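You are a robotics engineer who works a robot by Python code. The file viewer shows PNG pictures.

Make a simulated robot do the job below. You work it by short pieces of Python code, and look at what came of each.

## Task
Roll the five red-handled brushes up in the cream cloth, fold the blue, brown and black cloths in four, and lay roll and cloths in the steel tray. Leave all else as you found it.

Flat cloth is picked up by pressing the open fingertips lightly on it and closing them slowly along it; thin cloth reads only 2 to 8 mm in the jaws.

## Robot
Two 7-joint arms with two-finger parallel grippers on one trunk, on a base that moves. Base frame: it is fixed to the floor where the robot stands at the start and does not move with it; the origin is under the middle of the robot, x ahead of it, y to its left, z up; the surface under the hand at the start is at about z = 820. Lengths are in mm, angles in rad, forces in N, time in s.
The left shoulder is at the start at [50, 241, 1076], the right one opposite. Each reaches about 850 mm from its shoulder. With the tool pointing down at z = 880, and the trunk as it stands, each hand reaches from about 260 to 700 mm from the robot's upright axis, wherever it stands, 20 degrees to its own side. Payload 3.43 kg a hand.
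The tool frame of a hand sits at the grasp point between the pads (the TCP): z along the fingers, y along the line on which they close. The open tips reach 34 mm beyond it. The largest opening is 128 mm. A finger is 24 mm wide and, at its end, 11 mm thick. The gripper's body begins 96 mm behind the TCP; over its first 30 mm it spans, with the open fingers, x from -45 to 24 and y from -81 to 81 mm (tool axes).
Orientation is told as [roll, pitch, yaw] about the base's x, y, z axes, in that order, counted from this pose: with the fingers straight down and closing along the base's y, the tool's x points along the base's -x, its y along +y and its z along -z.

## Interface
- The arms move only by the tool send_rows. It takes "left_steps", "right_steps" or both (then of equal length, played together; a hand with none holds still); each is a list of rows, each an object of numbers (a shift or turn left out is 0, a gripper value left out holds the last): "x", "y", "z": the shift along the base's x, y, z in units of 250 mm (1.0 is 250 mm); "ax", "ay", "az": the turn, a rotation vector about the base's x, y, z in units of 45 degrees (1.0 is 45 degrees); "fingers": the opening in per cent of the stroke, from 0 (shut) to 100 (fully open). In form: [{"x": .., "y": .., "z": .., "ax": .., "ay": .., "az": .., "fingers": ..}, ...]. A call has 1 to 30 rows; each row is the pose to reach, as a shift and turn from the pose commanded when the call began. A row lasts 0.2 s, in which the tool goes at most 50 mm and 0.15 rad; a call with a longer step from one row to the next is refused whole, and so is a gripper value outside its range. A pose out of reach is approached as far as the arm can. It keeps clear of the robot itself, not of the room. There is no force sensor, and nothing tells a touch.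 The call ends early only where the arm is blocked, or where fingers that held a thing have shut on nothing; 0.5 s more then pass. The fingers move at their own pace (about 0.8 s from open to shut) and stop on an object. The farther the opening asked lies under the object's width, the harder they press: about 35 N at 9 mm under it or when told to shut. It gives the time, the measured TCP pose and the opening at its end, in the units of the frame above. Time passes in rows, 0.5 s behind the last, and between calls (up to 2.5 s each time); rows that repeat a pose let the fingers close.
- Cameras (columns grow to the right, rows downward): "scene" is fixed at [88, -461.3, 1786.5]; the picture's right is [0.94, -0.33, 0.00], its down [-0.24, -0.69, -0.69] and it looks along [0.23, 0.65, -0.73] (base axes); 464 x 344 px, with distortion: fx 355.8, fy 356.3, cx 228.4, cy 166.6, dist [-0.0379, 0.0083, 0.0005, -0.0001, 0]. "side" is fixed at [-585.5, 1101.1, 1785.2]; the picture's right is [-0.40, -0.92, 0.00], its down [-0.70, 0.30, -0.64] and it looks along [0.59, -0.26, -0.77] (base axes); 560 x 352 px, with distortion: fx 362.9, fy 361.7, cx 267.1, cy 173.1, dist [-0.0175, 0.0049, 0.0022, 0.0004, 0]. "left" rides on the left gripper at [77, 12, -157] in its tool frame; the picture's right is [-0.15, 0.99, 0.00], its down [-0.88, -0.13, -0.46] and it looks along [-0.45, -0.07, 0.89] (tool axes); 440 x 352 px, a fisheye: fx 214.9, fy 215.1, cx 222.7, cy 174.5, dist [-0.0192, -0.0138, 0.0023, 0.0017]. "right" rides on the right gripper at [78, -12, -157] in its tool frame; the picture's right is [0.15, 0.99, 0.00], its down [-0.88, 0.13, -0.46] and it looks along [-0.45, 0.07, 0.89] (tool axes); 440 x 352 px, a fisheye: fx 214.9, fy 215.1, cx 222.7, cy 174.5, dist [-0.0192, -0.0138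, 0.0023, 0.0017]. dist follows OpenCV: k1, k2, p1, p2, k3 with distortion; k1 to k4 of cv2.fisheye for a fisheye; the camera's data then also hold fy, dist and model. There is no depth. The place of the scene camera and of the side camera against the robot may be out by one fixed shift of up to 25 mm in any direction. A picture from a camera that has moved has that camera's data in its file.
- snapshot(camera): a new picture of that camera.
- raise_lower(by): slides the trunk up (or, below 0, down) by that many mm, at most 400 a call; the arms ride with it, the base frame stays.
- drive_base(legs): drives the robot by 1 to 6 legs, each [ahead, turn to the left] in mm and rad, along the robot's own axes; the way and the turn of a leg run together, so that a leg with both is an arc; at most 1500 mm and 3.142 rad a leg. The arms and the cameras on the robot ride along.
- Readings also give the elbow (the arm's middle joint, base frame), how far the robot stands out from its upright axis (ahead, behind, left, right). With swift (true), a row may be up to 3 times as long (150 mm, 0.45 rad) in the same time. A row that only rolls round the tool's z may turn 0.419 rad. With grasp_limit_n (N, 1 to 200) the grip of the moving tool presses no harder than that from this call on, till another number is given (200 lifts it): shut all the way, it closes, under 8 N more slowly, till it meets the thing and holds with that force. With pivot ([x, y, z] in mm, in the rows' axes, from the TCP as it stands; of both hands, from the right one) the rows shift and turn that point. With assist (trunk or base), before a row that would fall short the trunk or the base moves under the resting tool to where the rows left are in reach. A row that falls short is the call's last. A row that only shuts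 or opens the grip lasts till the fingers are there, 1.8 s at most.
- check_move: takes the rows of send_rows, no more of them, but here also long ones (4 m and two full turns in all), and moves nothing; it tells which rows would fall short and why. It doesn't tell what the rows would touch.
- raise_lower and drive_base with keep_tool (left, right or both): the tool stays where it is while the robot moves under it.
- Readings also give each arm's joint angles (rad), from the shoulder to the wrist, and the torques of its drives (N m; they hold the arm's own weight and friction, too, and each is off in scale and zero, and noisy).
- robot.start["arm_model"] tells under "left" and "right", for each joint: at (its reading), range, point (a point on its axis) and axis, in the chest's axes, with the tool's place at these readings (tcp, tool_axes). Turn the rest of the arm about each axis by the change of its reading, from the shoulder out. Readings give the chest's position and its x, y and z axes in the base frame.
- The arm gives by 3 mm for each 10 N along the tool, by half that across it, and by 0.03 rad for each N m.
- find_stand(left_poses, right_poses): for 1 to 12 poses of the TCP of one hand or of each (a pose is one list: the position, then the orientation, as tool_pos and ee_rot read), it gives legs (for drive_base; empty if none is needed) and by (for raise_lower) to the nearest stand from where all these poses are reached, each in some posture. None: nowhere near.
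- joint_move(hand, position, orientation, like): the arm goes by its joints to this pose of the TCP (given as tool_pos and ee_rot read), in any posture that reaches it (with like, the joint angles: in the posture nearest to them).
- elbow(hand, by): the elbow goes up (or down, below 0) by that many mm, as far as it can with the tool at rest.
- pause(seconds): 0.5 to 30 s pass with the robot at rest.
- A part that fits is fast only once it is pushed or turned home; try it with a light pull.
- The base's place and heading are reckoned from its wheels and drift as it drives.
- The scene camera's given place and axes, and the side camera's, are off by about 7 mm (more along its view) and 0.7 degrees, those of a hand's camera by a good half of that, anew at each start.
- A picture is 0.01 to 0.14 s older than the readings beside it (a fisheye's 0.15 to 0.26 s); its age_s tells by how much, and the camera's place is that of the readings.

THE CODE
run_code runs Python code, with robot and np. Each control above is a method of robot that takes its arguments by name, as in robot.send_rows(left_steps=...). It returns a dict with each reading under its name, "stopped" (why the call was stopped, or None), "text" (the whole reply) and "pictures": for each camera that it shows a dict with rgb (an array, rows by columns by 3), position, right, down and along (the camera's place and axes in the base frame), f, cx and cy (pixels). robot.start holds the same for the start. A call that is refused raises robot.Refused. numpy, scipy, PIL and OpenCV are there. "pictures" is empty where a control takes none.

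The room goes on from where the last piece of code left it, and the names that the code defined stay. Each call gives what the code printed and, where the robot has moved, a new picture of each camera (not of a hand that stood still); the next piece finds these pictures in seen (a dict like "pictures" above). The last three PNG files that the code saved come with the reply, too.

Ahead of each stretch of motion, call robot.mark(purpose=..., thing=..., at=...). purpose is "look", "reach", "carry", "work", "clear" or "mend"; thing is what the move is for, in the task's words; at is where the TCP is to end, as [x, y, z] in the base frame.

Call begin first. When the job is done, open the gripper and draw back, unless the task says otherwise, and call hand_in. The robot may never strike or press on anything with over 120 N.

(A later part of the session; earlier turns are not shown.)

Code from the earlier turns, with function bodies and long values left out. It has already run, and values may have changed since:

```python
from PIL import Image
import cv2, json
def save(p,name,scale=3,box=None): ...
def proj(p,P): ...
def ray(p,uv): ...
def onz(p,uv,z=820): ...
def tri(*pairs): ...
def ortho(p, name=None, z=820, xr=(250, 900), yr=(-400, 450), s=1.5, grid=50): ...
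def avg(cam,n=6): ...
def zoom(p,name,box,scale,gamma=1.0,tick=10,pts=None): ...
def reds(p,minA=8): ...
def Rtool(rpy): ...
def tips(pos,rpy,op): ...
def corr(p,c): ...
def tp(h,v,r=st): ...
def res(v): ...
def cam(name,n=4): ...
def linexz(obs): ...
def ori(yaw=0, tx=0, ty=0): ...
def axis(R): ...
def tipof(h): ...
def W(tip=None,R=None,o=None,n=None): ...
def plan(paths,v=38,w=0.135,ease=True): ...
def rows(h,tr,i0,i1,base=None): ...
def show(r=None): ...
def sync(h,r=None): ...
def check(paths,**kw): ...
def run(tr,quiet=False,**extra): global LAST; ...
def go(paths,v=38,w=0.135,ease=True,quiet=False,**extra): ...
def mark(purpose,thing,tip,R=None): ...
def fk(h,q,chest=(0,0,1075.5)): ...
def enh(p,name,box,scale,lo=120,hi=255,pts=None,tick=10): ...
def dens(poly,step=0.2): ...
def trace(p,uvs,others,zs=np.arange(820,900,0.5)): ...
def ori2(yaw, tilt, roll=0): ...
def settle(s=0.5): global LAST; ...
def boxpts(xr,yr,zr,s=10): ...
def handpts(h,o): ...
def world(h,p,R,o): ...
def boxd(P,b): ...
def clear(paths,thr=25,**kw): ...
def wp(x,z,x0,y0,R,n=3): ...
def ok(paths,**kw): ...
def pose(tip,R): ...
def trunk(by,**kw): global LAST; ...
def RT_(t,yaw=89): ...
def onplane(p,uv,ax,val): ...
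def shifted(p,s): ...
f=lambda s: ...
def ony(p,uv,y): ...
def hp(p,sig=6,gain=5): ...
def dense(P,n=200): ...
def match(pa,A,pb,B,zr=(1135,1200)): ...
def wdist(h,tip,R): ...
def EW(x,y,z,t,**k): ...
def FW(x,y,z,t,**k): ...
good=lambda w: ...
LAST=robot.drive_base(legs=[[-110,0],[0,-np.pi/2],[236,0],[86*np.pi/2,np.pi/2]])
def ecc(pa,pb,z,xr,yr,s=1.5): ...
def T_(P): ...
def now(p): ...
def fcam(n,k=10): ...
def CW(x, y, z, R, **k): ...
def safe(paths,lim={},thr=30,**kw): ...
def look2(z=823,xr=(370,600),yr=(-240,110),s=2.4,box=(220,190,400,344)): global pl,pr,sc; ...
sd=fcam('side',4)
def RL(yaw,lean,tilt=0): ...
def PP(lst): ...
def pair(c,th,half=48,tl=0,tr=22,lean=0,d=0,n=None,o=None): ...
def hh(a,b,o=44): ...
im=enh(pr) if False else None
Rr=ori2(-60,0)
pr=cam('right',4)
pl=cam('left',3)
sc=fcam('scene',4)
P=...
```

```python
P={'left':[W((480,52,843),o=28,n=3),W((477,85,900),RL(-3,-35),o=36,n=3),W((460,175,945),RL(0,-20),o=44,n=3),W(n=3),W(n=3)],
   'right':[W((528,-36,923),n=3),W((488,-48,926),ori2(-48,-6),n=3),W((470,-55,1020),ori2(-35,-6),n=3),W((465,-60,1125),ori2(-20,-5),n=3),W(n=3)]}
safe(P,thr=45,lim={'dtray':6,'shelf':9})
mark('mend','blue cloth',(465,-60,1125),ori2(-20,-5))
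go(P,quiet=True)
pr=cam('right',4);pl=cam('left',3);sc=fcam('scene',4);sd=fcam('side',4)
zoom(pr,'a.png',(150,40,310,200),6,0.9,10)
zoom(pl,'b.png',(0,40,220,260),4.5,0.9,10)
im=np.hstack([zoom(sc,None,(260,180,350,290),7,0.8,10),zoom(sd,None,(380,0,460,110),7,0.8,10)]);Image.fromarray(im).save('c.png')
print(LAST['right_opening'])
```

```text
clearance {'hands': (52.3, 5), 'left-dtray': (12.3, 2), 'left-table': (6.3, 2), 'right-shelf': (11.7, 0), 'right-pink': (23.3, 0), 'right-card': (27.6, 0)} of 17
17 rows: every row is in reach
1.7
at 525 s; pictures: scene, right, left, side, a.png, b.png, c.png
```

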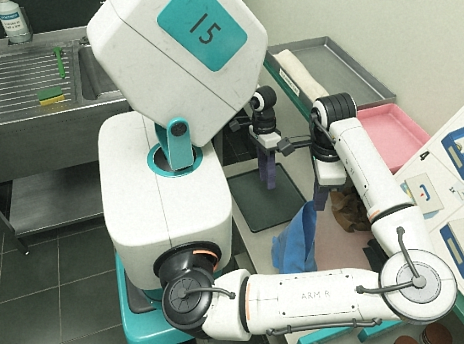

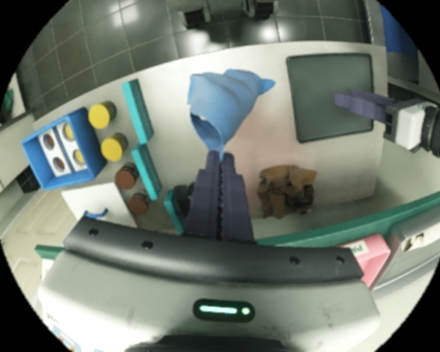

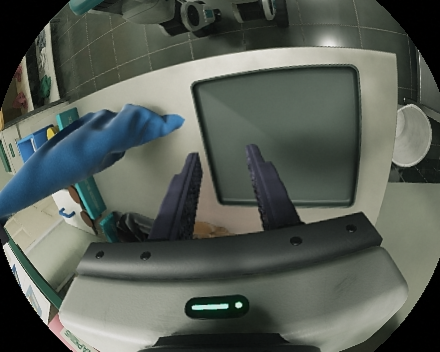

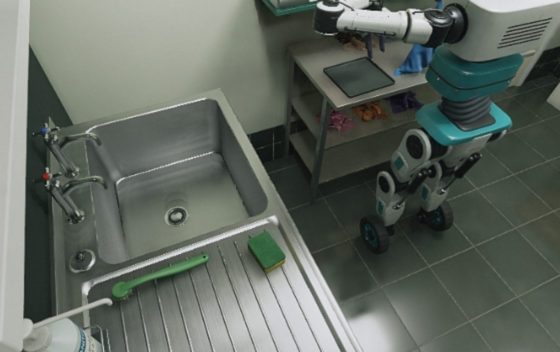

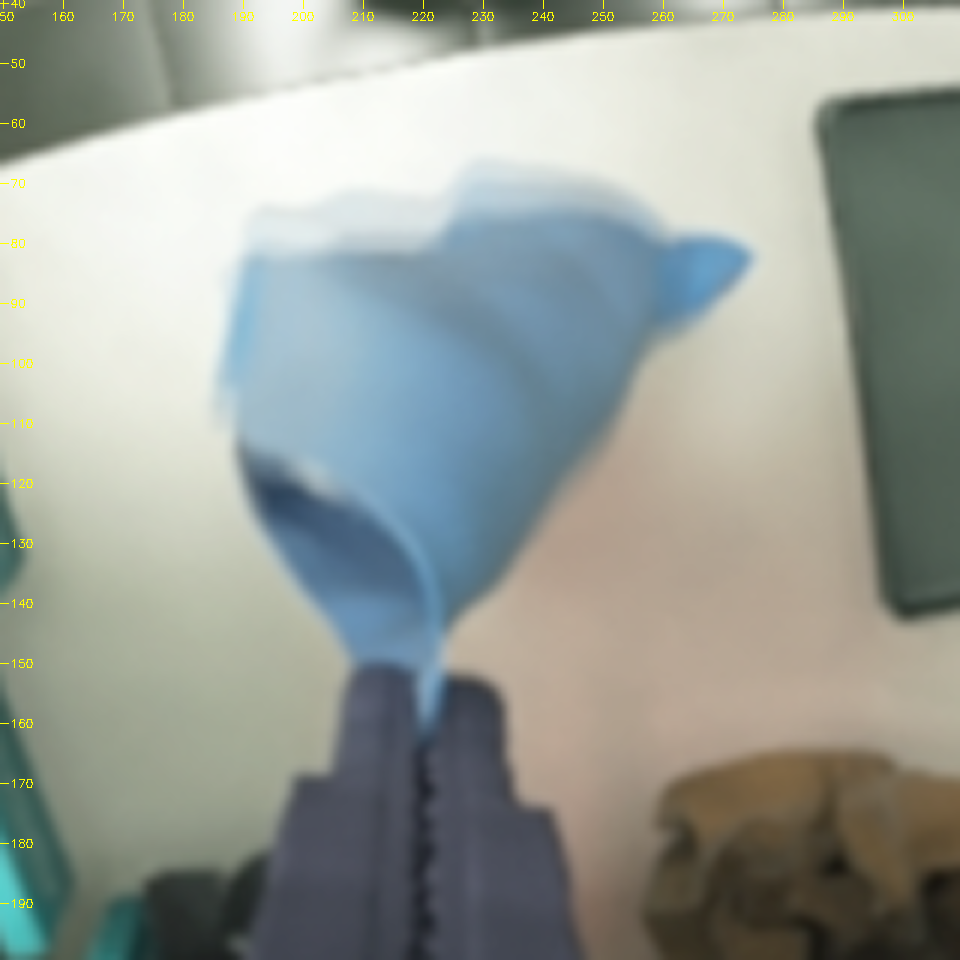

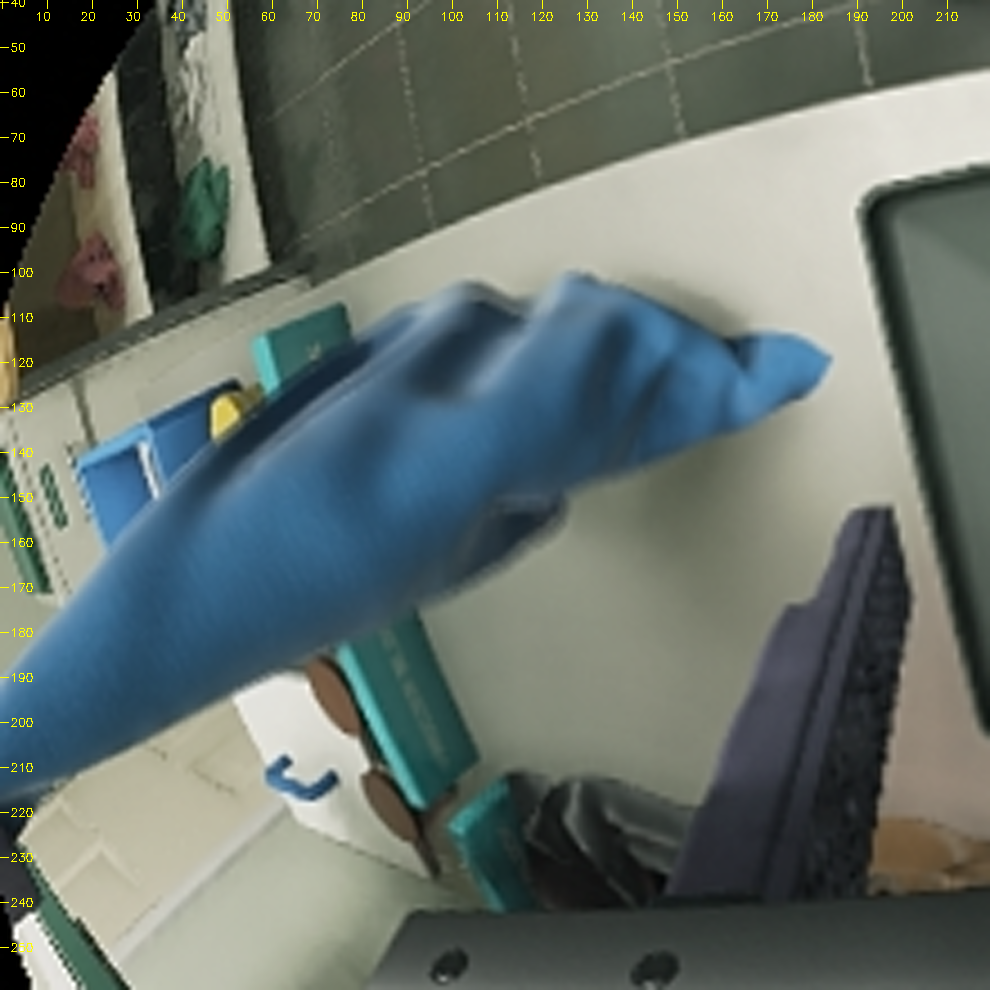

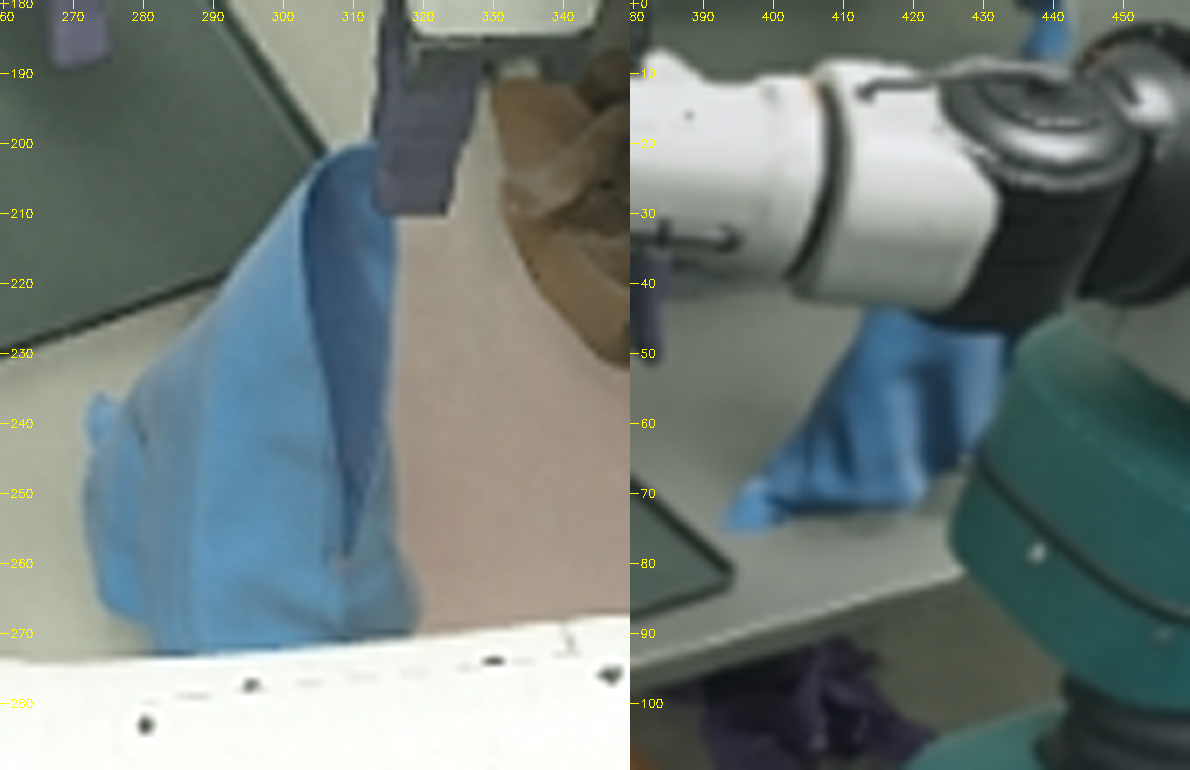

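```python
Rr=ori(-150,0,-3)
P={'right':[W((466,-45,1185),ori(-60,0,-4),n=4),W((470,-25,1195),Rr),W(n=2)]}
safe(P,thr=45)
mark('mend','blue cloth',(470,-25,1195),Rr)
go(P,quiet=True);settle(1.5)
pr=cam('right',2);pl=cam('left',2);sc=fcam('scene',3);sd=fcam('side',3)
zoom(pr,'a.png',(150,40,310,200),6,0.9,10)
zoom(pl,'b.png',(0,60,220,280),4.5,0.9,10)
im=np.hstack([zoom(sc,None,(260,170,350,280),7,0.8,10),zoom(sd,None,(380,0,460,110),7,0.8,10)]);Image.fromarray(im).save('c.png')
print(LAST['right_opening'])
```

```text
clearance {'hands': (172.0, 0)} of 20
20 rows: every row is in reach
1.7
at 532 s; pictures: scene, right, side, a.png, b.png, c.png
```

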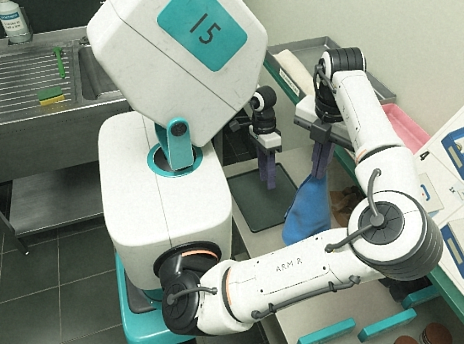

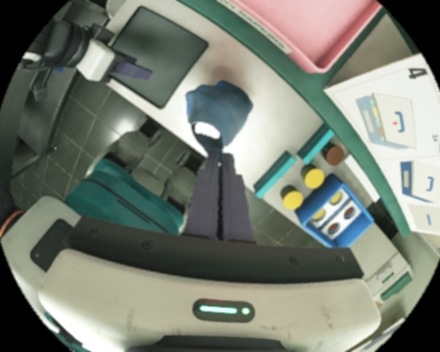

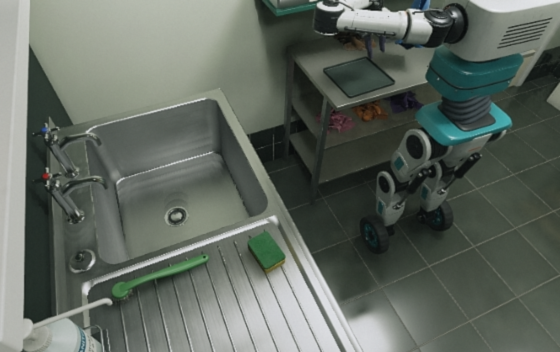

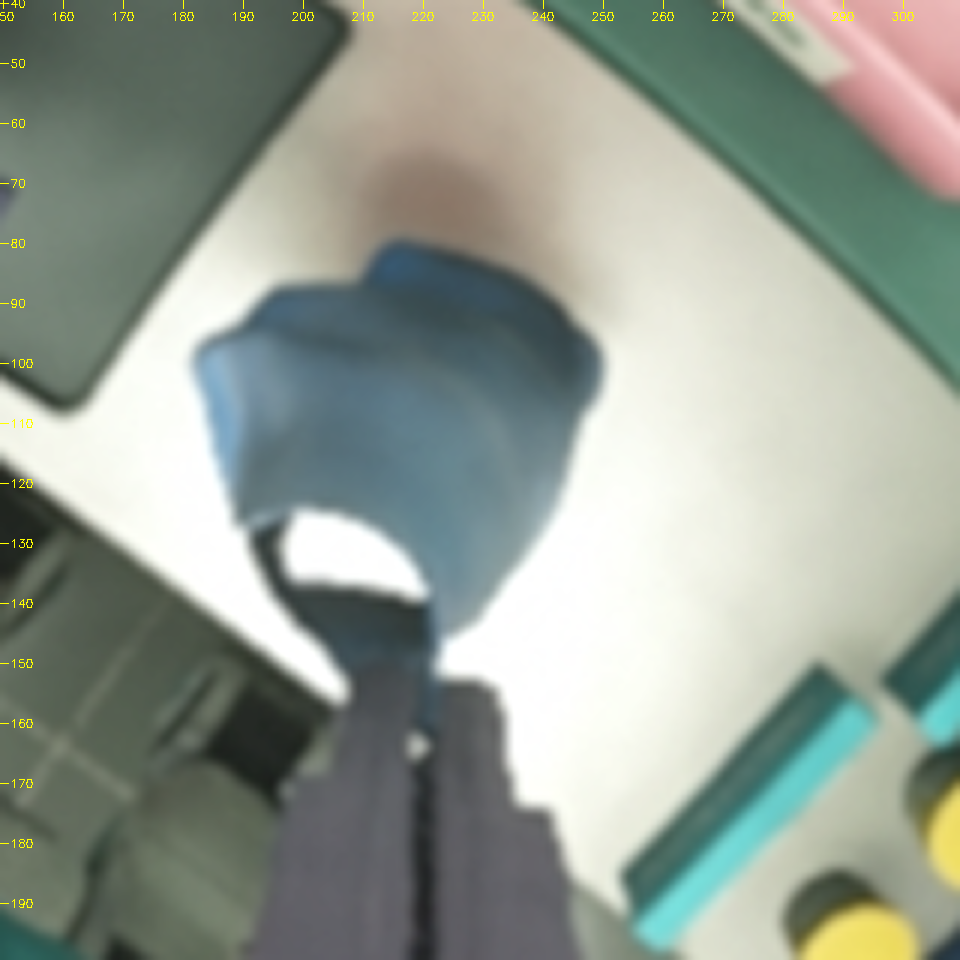

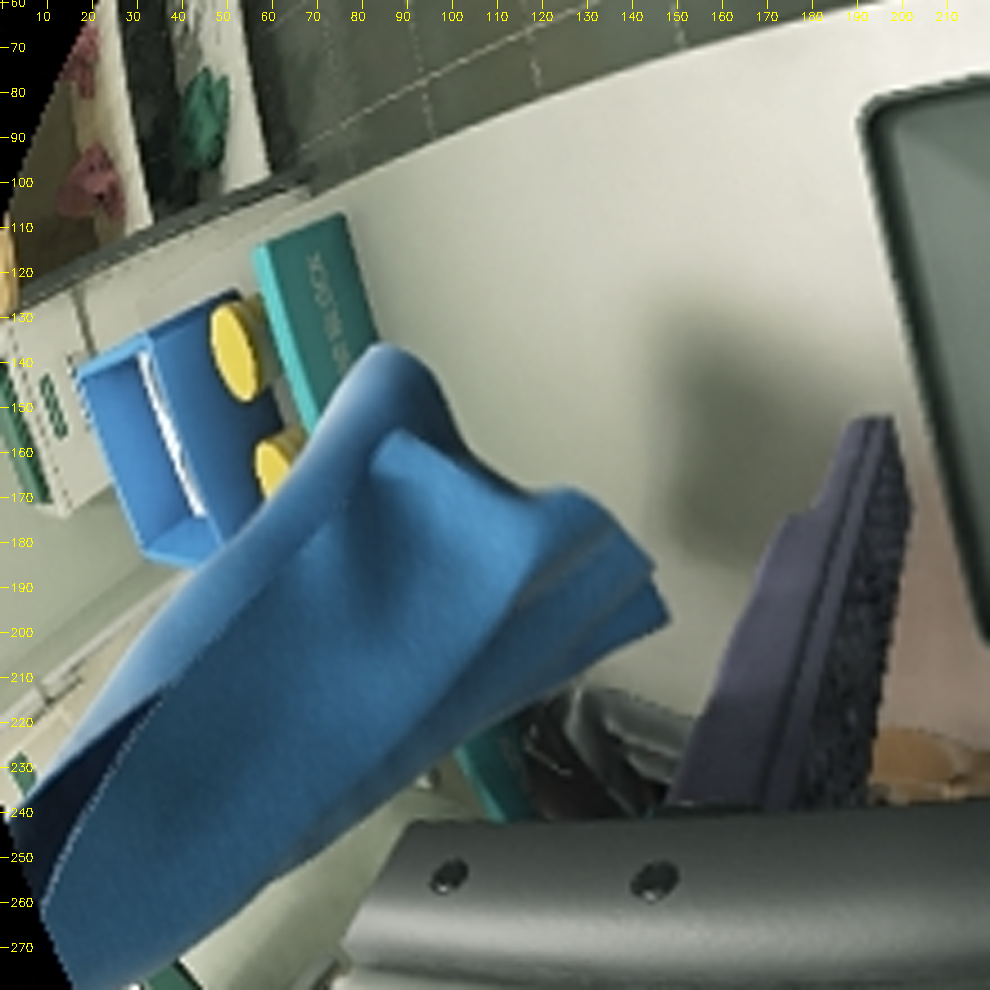

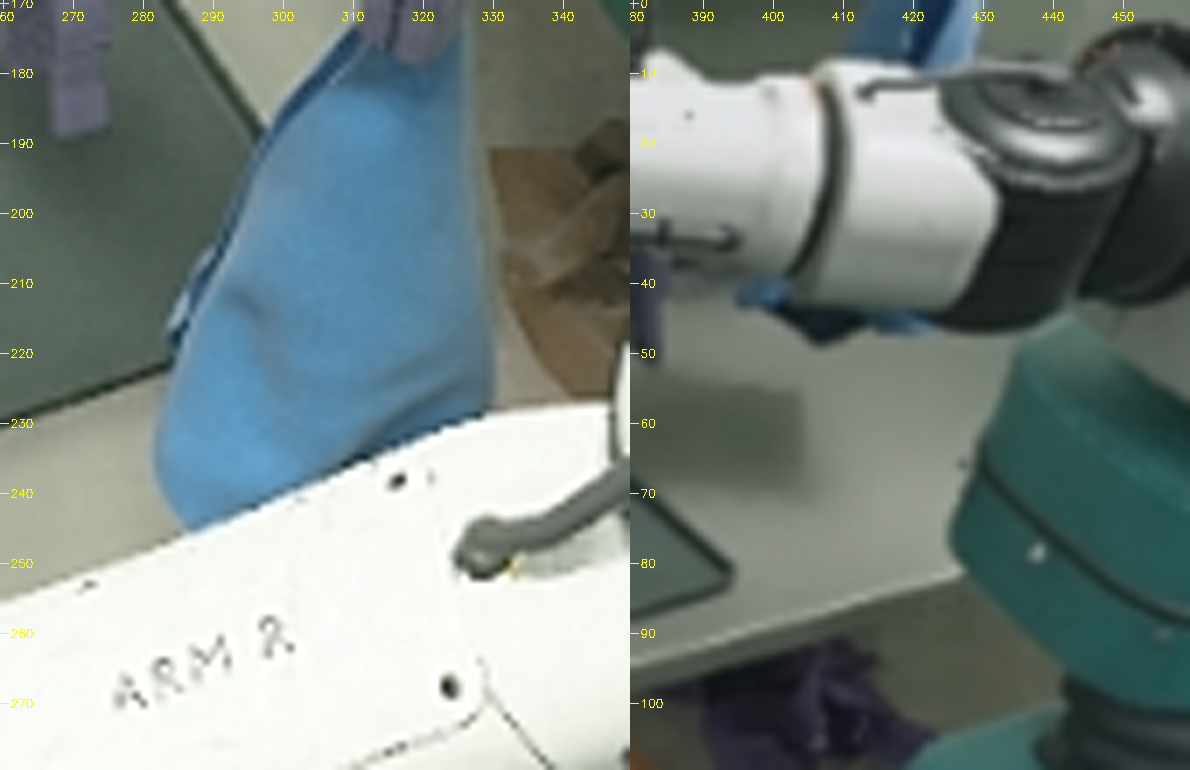

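```python
pr=cam('right',4);pl=cam('left',4);sc=fcam('scene',8)
def hpim(p,box,s,g=6):
    a=zoom(p,None,box,s,0.85,10);b=zoom(p,None,box,s,0.85,0)
    h=cv2.cvtColor(b,cv2.COLOR_RGB2GRAY).astype(np.float32);h=np.clip(128+g*(cv2.GaussianBlur(h,(0,0),s*0.5)-cv2.GaussianBlur(h,(0,0),s*3)),0,255).astype(np.uint8)
    return np.hstack([a,np.stack([h]*3,-1)])
Image.fromarray(hpim(pl,(50,125,155,225),7)).save('a.png')
Image.fromarray(hpim(pr,(170,70,240,150),10)).save('b.png')
Image.fromarray(hpim(sc,(272,170,322,250),12)).save('c.png')
for uv in [(83,163),(88,156),(85,137),(127,169),(148,198),(144,186)]:
    d=ray(pl,uv);X=np.array([pl['position']+d*s for s in np.arange(200,380,30)])
    print(uv,[(tuple(x.round().astype(int)),tuple(proj(pr,x)[0].round().astype(int)),tuple(proj(sc,x)[0].round().astype(int))) for x in X].__repr__().replace('np.int64',''))
```

```text
(83, 163) [(((425), (79), (1028)), ((154), (112)), ((271), (192))), (((431), (53), (1014)), ((169), (116)), ((277), (202))), (((438), (28), (1000)), ((184), (120)), ((283), (212))), (((445), (2), (986)), ((198), (124)), ((288), (222))), (((451), (-24), (972)), ((211), (128)), ((294), (232))), (((458), (-49), (958)), ((222), (132)), ((300), (242)))]
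(88, 156) [(((421), (82), (1021)), ((153), (112)), ((269), (194))), (((427), (56), (1007)), ((167), (117)), ((275), (203))), (((433), (31), (992)), ((182), (121)), ((280), (213))), (((439), (6), (977)), ((195), (124)), ((285), (223))), (((445), (-20), (962)), ((207), (128)), ((291), (234))), (((451), (-45), (947)), ((219), (132)), ((296), (244)))]
(85, 137) [(((404), (81), (1018)), ((149), (120)), ((264), (196))), (((408), (55), (1002)), ((163), (125)), ((268), (207))), (((412), (30), (987)), ((176), (129)), ((273), (217))), (((415), (5), (971)), ((188), (134)), ((277), (227))), (((419), (-21), (956)), ((200), (138)), ((282), (238))), (((422), (-46), (940)), ((211), (142)), ((286), (249)))]
(127, 169) [(((444), (104), (1000)), ((153), (94)), ((273), (190))), (((454), (82), (982)), ((168), (96)), ((279), (199))), (((464), (61), (964)), ((181), (97)), ((285), (208))), (((473), (39), (946)), ((194), (99)), ((290), (217))), (((483), (17), (928)), ((205), (101)), ((296), (226))), (((492), (-5), (910)), ((216), (103)), ((301), (235)))]
(148, 198) [(((473), (120), (1001)), ((156), (76)), ((280), (184))), (((487), (100), (983)), ((171), (76)), ((287), (191))), (((501), (81), (965)), ((185), (77)), ((294), (199))), (((515), (61), (947)), ((198), (77)), ((300), (207))), (((529), (41), (930)), ((210), (78)), ((306), (215))), (((543), (22), (912)), ((221), (79)), ((313), (222)))]
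(144, 186) [(((463), (116), (998)), ((154), (82)), ((277), (186))), (((475), (96), (979)), ((169), (83)), ((284), (194))), (((488), (76), (961)), ((183), (83)), ((290), (203))), (((500), (56), (942)), ((195), (84)), ((296), (211))), (((512), (36), (924)), ((207), (85)), ((302), (219))), (((525), (16), (905)), ((218), (86)), ((308), (227)))]
at 532 s; pictures: a.png, b.png, c.png
```

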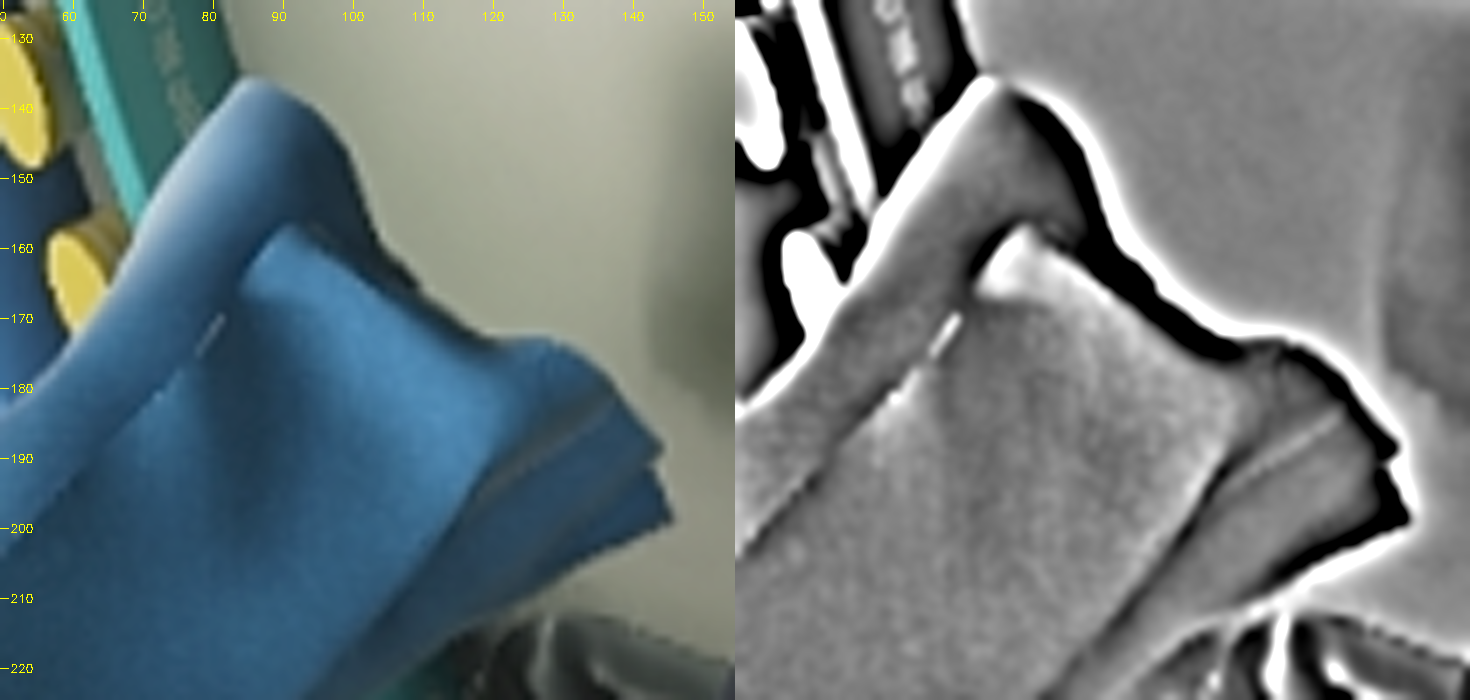

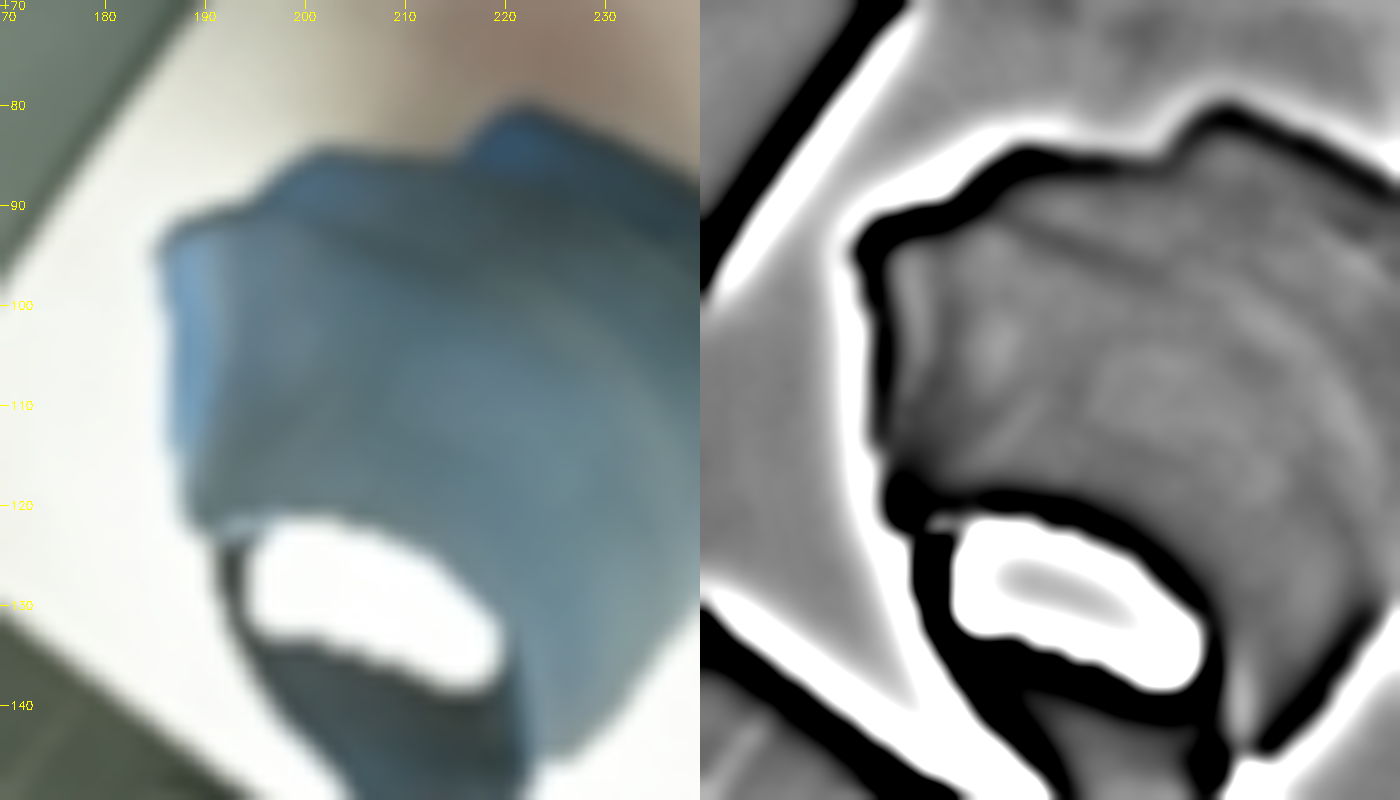

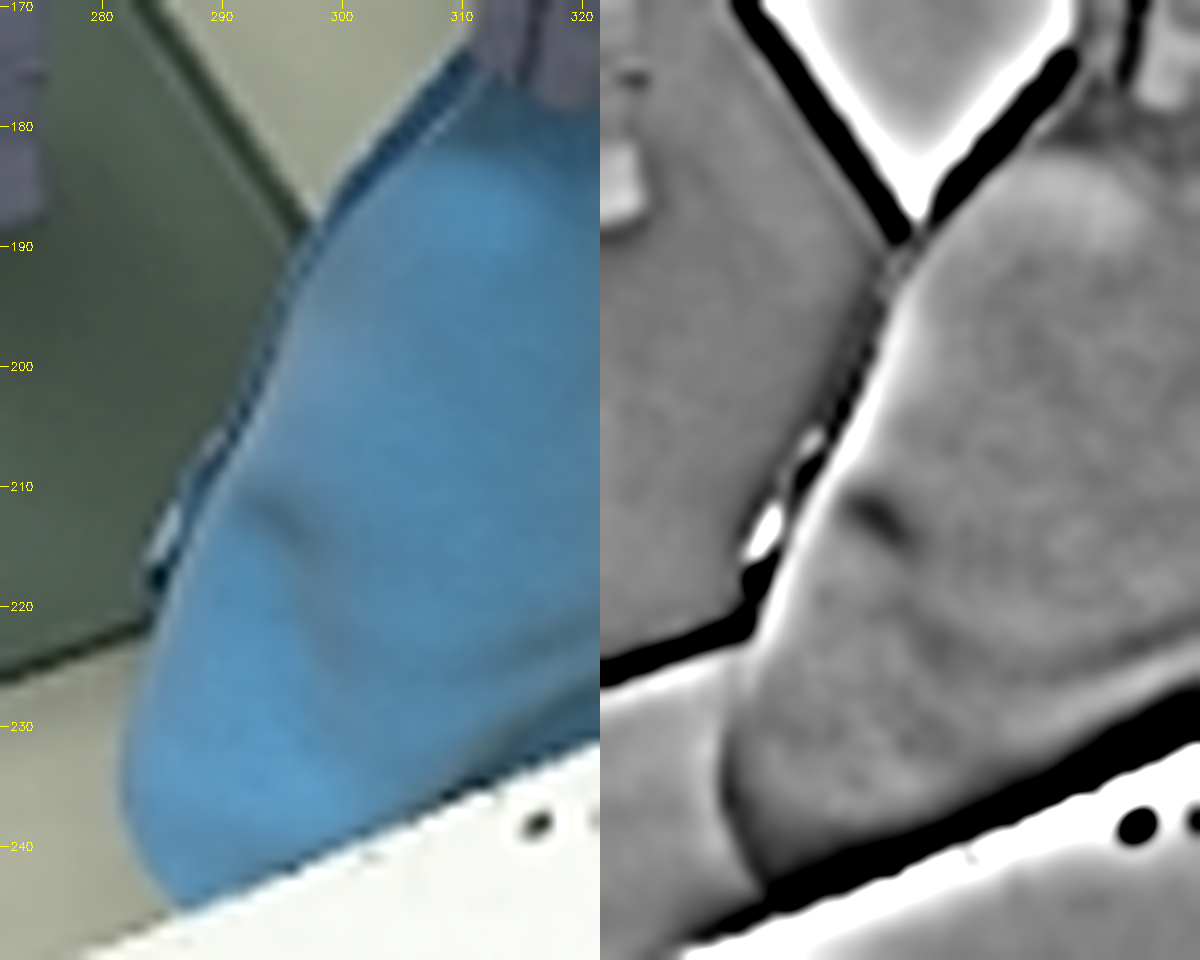

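```python
P={'right':[W((478,0,1125),ori(-150,0,-3),n=3),W((480,-65,1040),ori(-150,10,-3),n=4),W((480,-150,950),ori(-150,20,-3),n=4),W((480,-205,895),ori(-150,28,-3),n=3),W(n=2)],
   'left':[W(n=3),W(n=4),W((462,130,940),RL(0,-12),n=4),W((465,70,925),RL(0,0),o=38,n=3),W(n=2)]}
safe(P,thr=45)
mark('mend','blue cloth',(480,-205,895),ori(-150,28,-3))
go(P,quiet=True)
pr=cam('right',3);pl=cam('left',3);sc=fcam('scene',6)
zoom(pl,'a.png',(60,60,240,210),6,0.9,10)
zoom(pr,'b.png',(40,20,260,220),4.5,0.9,10)
zoom(sc,'c.png',(260,210,360,310),8,0.8,10)
```

```text
clearance {'hands': (124.2, 3), 'right-shelf': (31.7, 11), 'right-blk1': (19.8, 14)} of 17
17 rows: every row is in reach
at 536 s; pictures: scene, right, left, side, a.png, b.png, c.png
```

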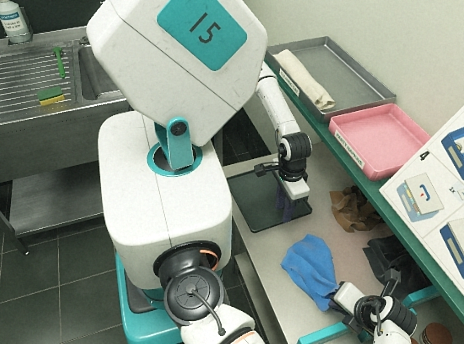

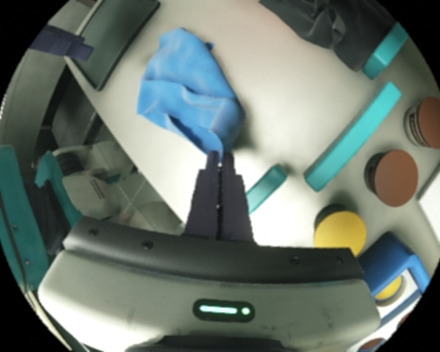

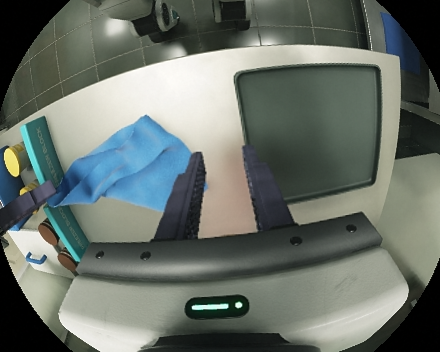

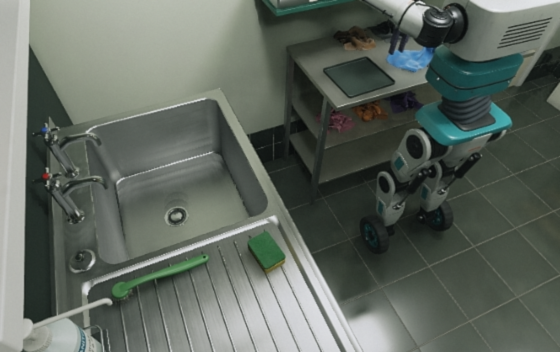

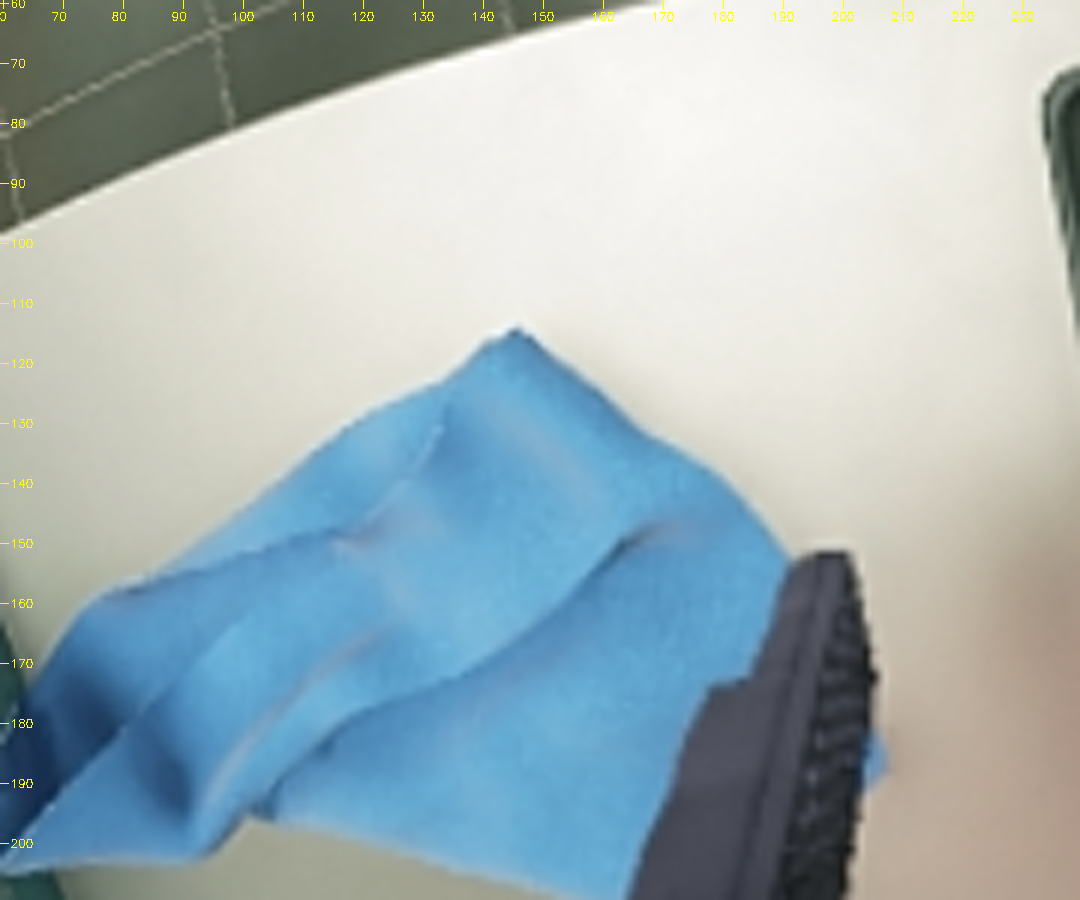

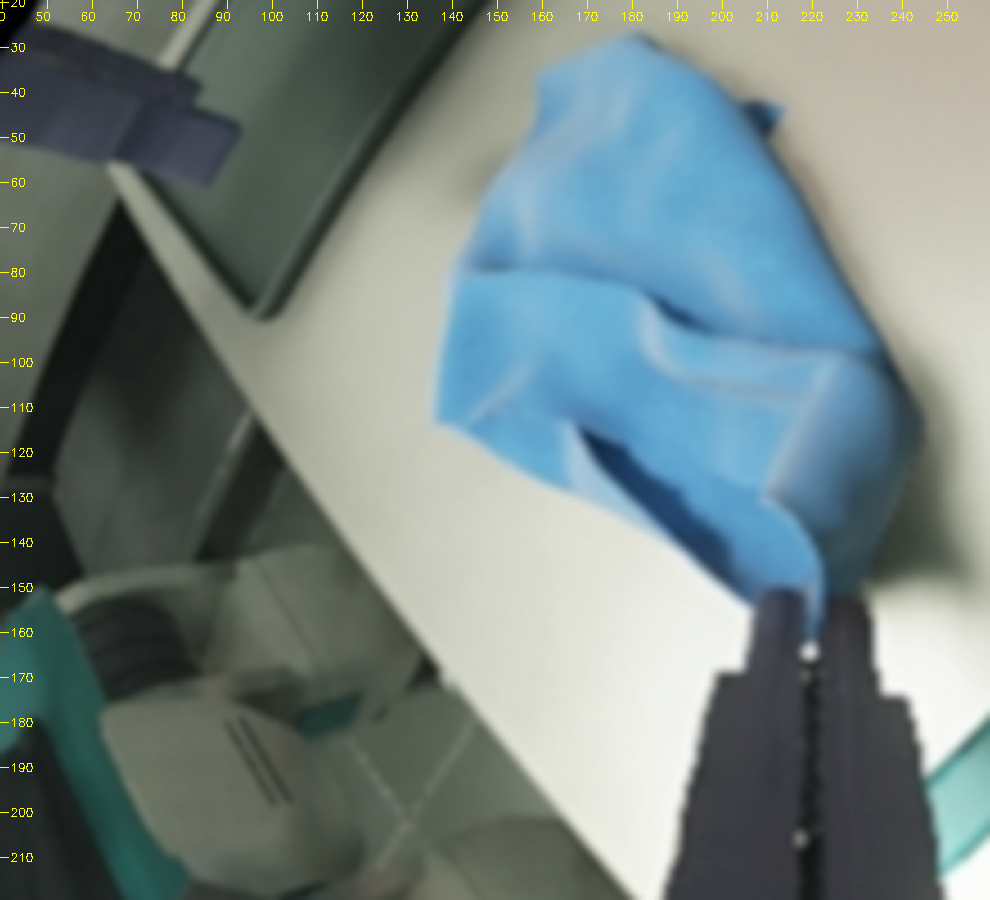

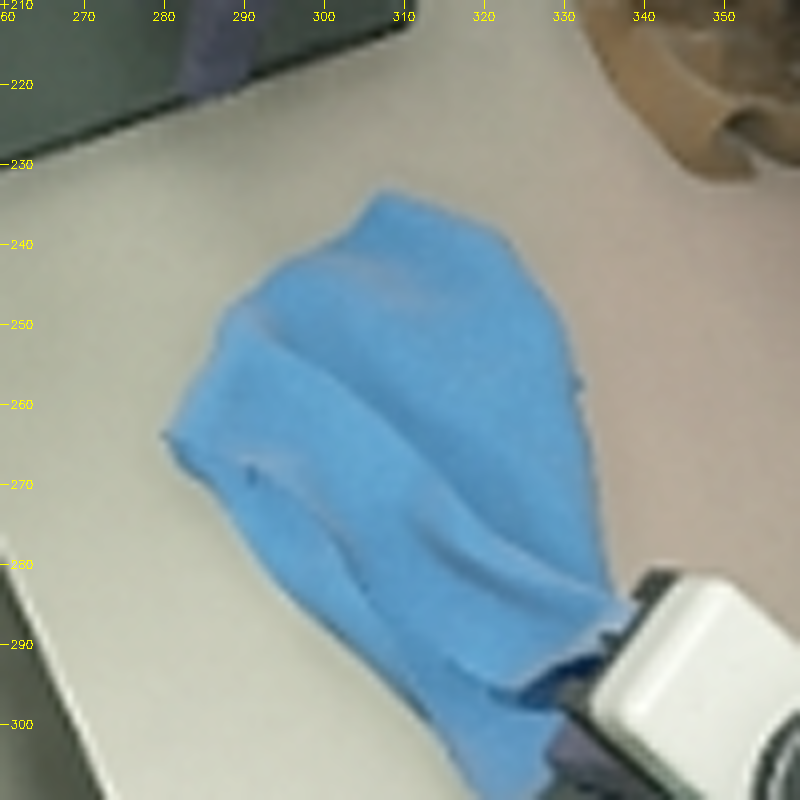

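```python
print(tri((pl,(145.5,114)),(pr,(136.3,113))))
match(pl,[(152,120),(160,125.5),(167,132),(178,138),(186,146)],pr,[(136.3,113),(137,103),(139,92),(140.5,82),(143,75),(148,62),(155,50),(159,43),(159,36)],zr=(818,880))
print('hem');match(pl,[(140,118),(135,123),(133,131),(128,139),(120,146),(112,157),(100,163),(85,176)],pr,[(136.3,113),(142,114),(150,107),(157,101),(167,113),(180,119),(190,126),(200,129),(210,130),(218,137),(221,145)],zr=(818,900))
Image.fromarray(hpim(pl,(105,100,185,170),10)).save('a.png')
Image.fromarray(hpim(pr,(125,70,195,145),11)).save('b.png')
```

```text
(array([420.6, -32.1, 828.4]), [0.5, 0.5])
(152, 120) [430.6 -24.5 829. ] miss 0.1 zrange 828.5 830.0
(160, 125.5) [441.1 -15.2 827.5] miss 0.1 zrange 827.0 828.5
(167, 132) [452.4  -7.2 827.5] miss 0.1 zrange 827.0 828.5
(178, 138) [465.    5.8 824. ] miss 0.1 zrange 823.0 825.0
(186, 146) [479.8  14.3 821.5] miss 0.1 zrange 820.5 822.5
hem
(140, 118) [422.9 -38.8 836. ] miss 1.0 zrange 827.5 837.5
(135, 123) [427.  -44.8 843.5] miss 0.5 zrange 836.0 844.5
(133, 131) [438.5 -53.4 838.5] miss 0.2 zrange 837.5 839.5
(128, 139) [446.6 -60.9 846. ] miss 0.0 zrange 845.5 846.5
(120, 146) [451.1 -70.1 858. ] miss 0.0 zrange 820.5 858.5
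(112, 157) [460.6 -81.1 870. ] miss 0.1 zrange 853.0 870.5
(100, 163) [ 471.4 -118.4  852.5] miss 0.1 zrange 851.0 887.5
(85, 176) [ 478.6 -137.8  876. ] miss 0.1 zrange 851.5 877.5
at 536 s; pictures: a.png, b.png
```

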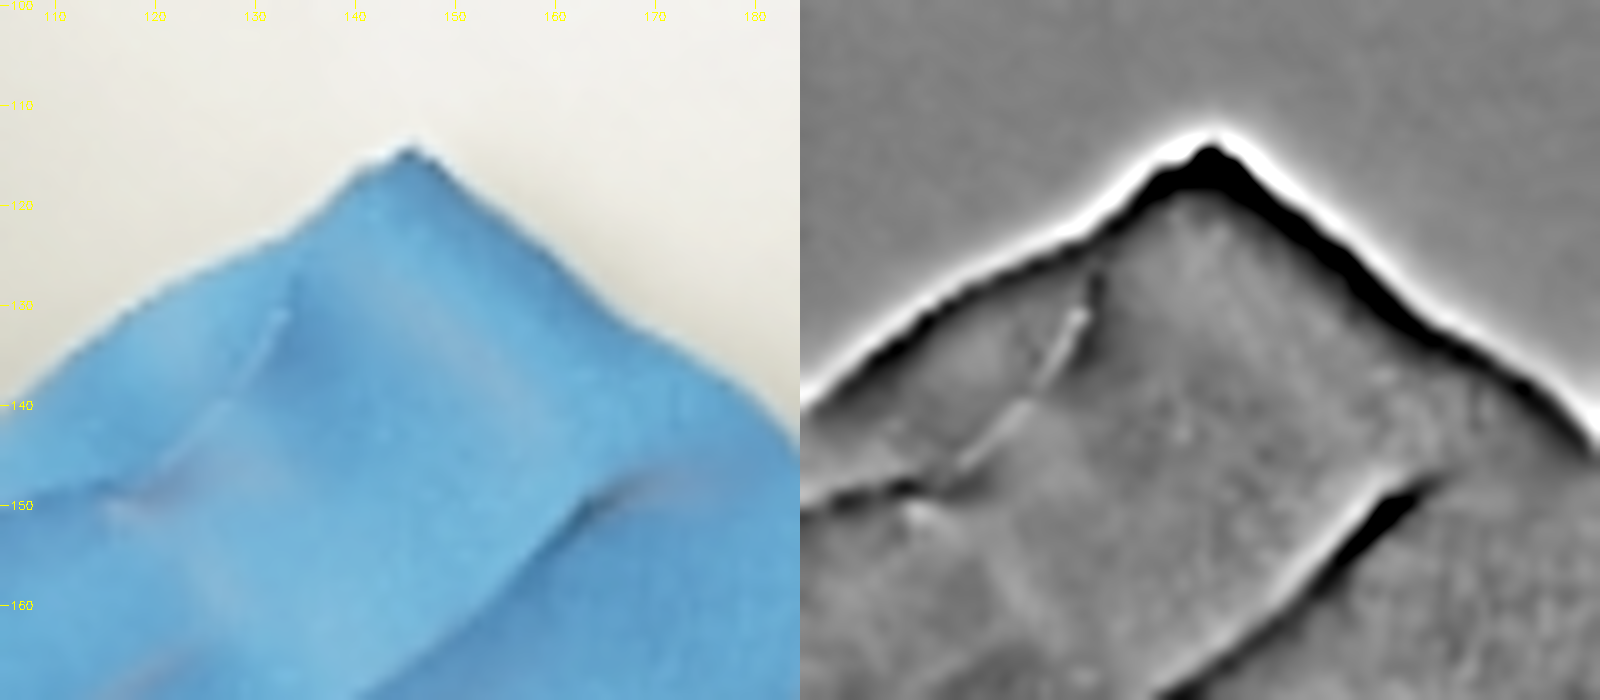

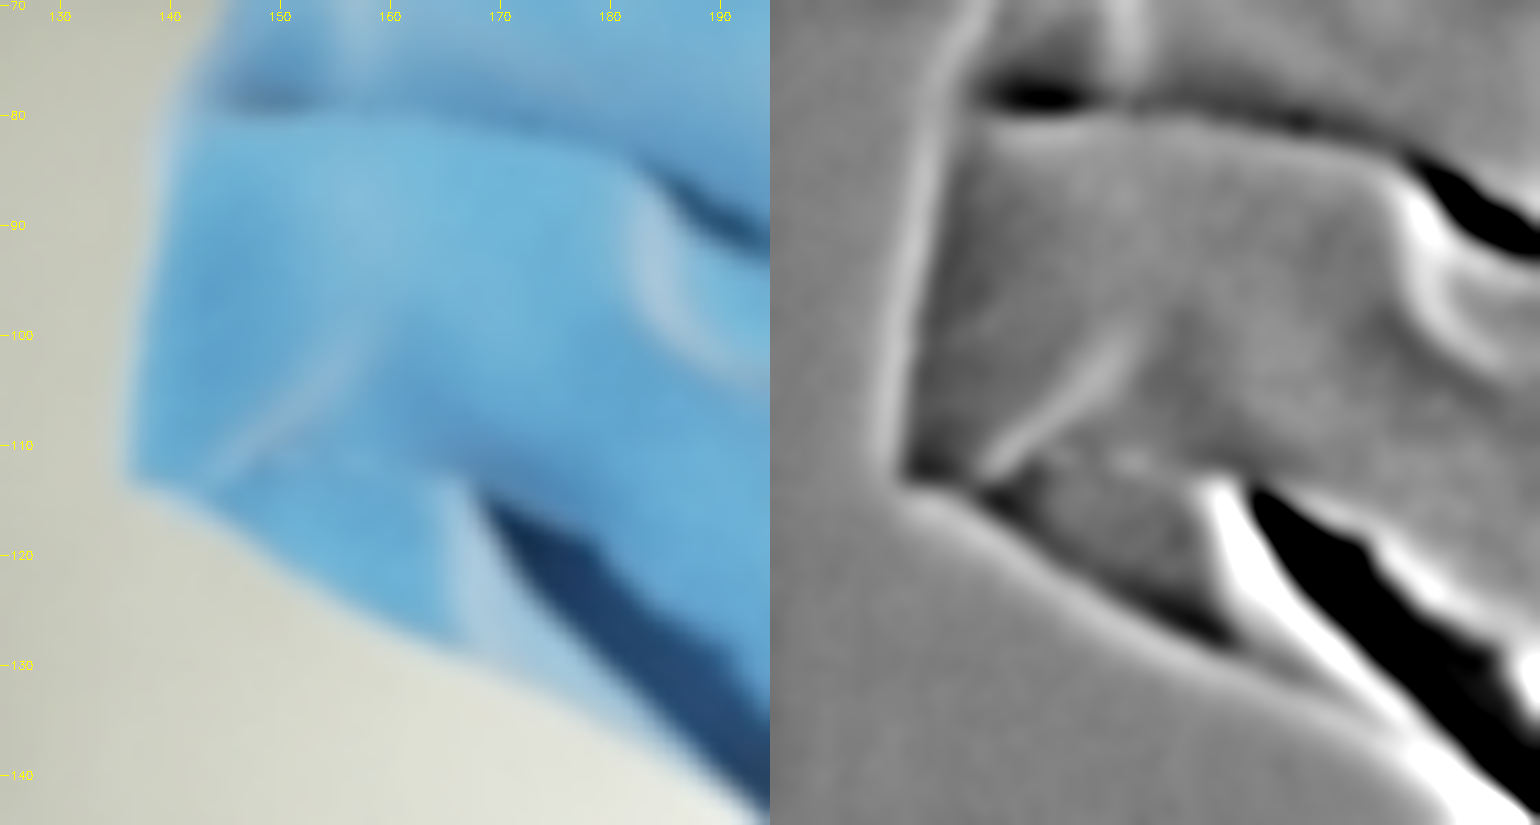

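```python
Rl=ori2(37,0);c=Rl.apply([0,1,0]);e=np.array([431.0,-23.8,0]);z=np.array([0,0,1.])
P={'left':[W(e+c*8+z*870,Rl,o=34,n=5),W(e+c*1+z*825.3,o=30,n=4),W(n=1),W(e-c*11+z*825.3,o=0,n=7),W(n=2)]}
safe(P,thr=45)
mark('mend','blue cloth',e-c*11+z*825,Rl)
go(P)
if LAST['left_opening']>0.3:
    go({'left':[W(e-c*5+z*890,n=4),W(n=2)]},quiet=True)
pr=cam('right',3);pl=cam('left',3);sc=fcam('scene',6)
zoom(pl,'a.png',(100,50,300,220),5,0.9,10)
zoom(pr,'b.png',(60,20,260,200),5,0.9,10)
zoom(sc,'c.png',(260,210,360,310),8,0.8,10)
print(LAST['left_opening'])
```

```text
clearance {'hands': (88.3, 18), 'left-table': (5.3, 18)} of 19
19 rows: every row is in reach
left tip [437.6 -32.7 825.7] err [ 0.1 -0.1  0.4] [-0.   0.3  0.1] open 0.0 elb [468.0, 249.0, 1199.0] q [ 1.5   0.08 -1.93  1.75 -1.7   1.23 -0.75] tau [13.5  0.3  5.6  0.2 -0.   0.   0. ]
right tip [ 480.5 -205.2  894.9] err [ 0.5 -0.  -0.1] [-0.3  0.  -0.2] open 1.7 elb [254.0, -517.0, 1234.0] q [ 1.71  1.22 -2.05  2.03 -1.3   0.88  0.06] tau [ 9.6 -0.8  6.1  0.6  0.4 -0.3  0. ]
t 540.3 chest [99.4, 15.1, 1226.1] stopped None
0.0
at 540 s; pictures: scene, left, side, a.png, b.png, c.png
```

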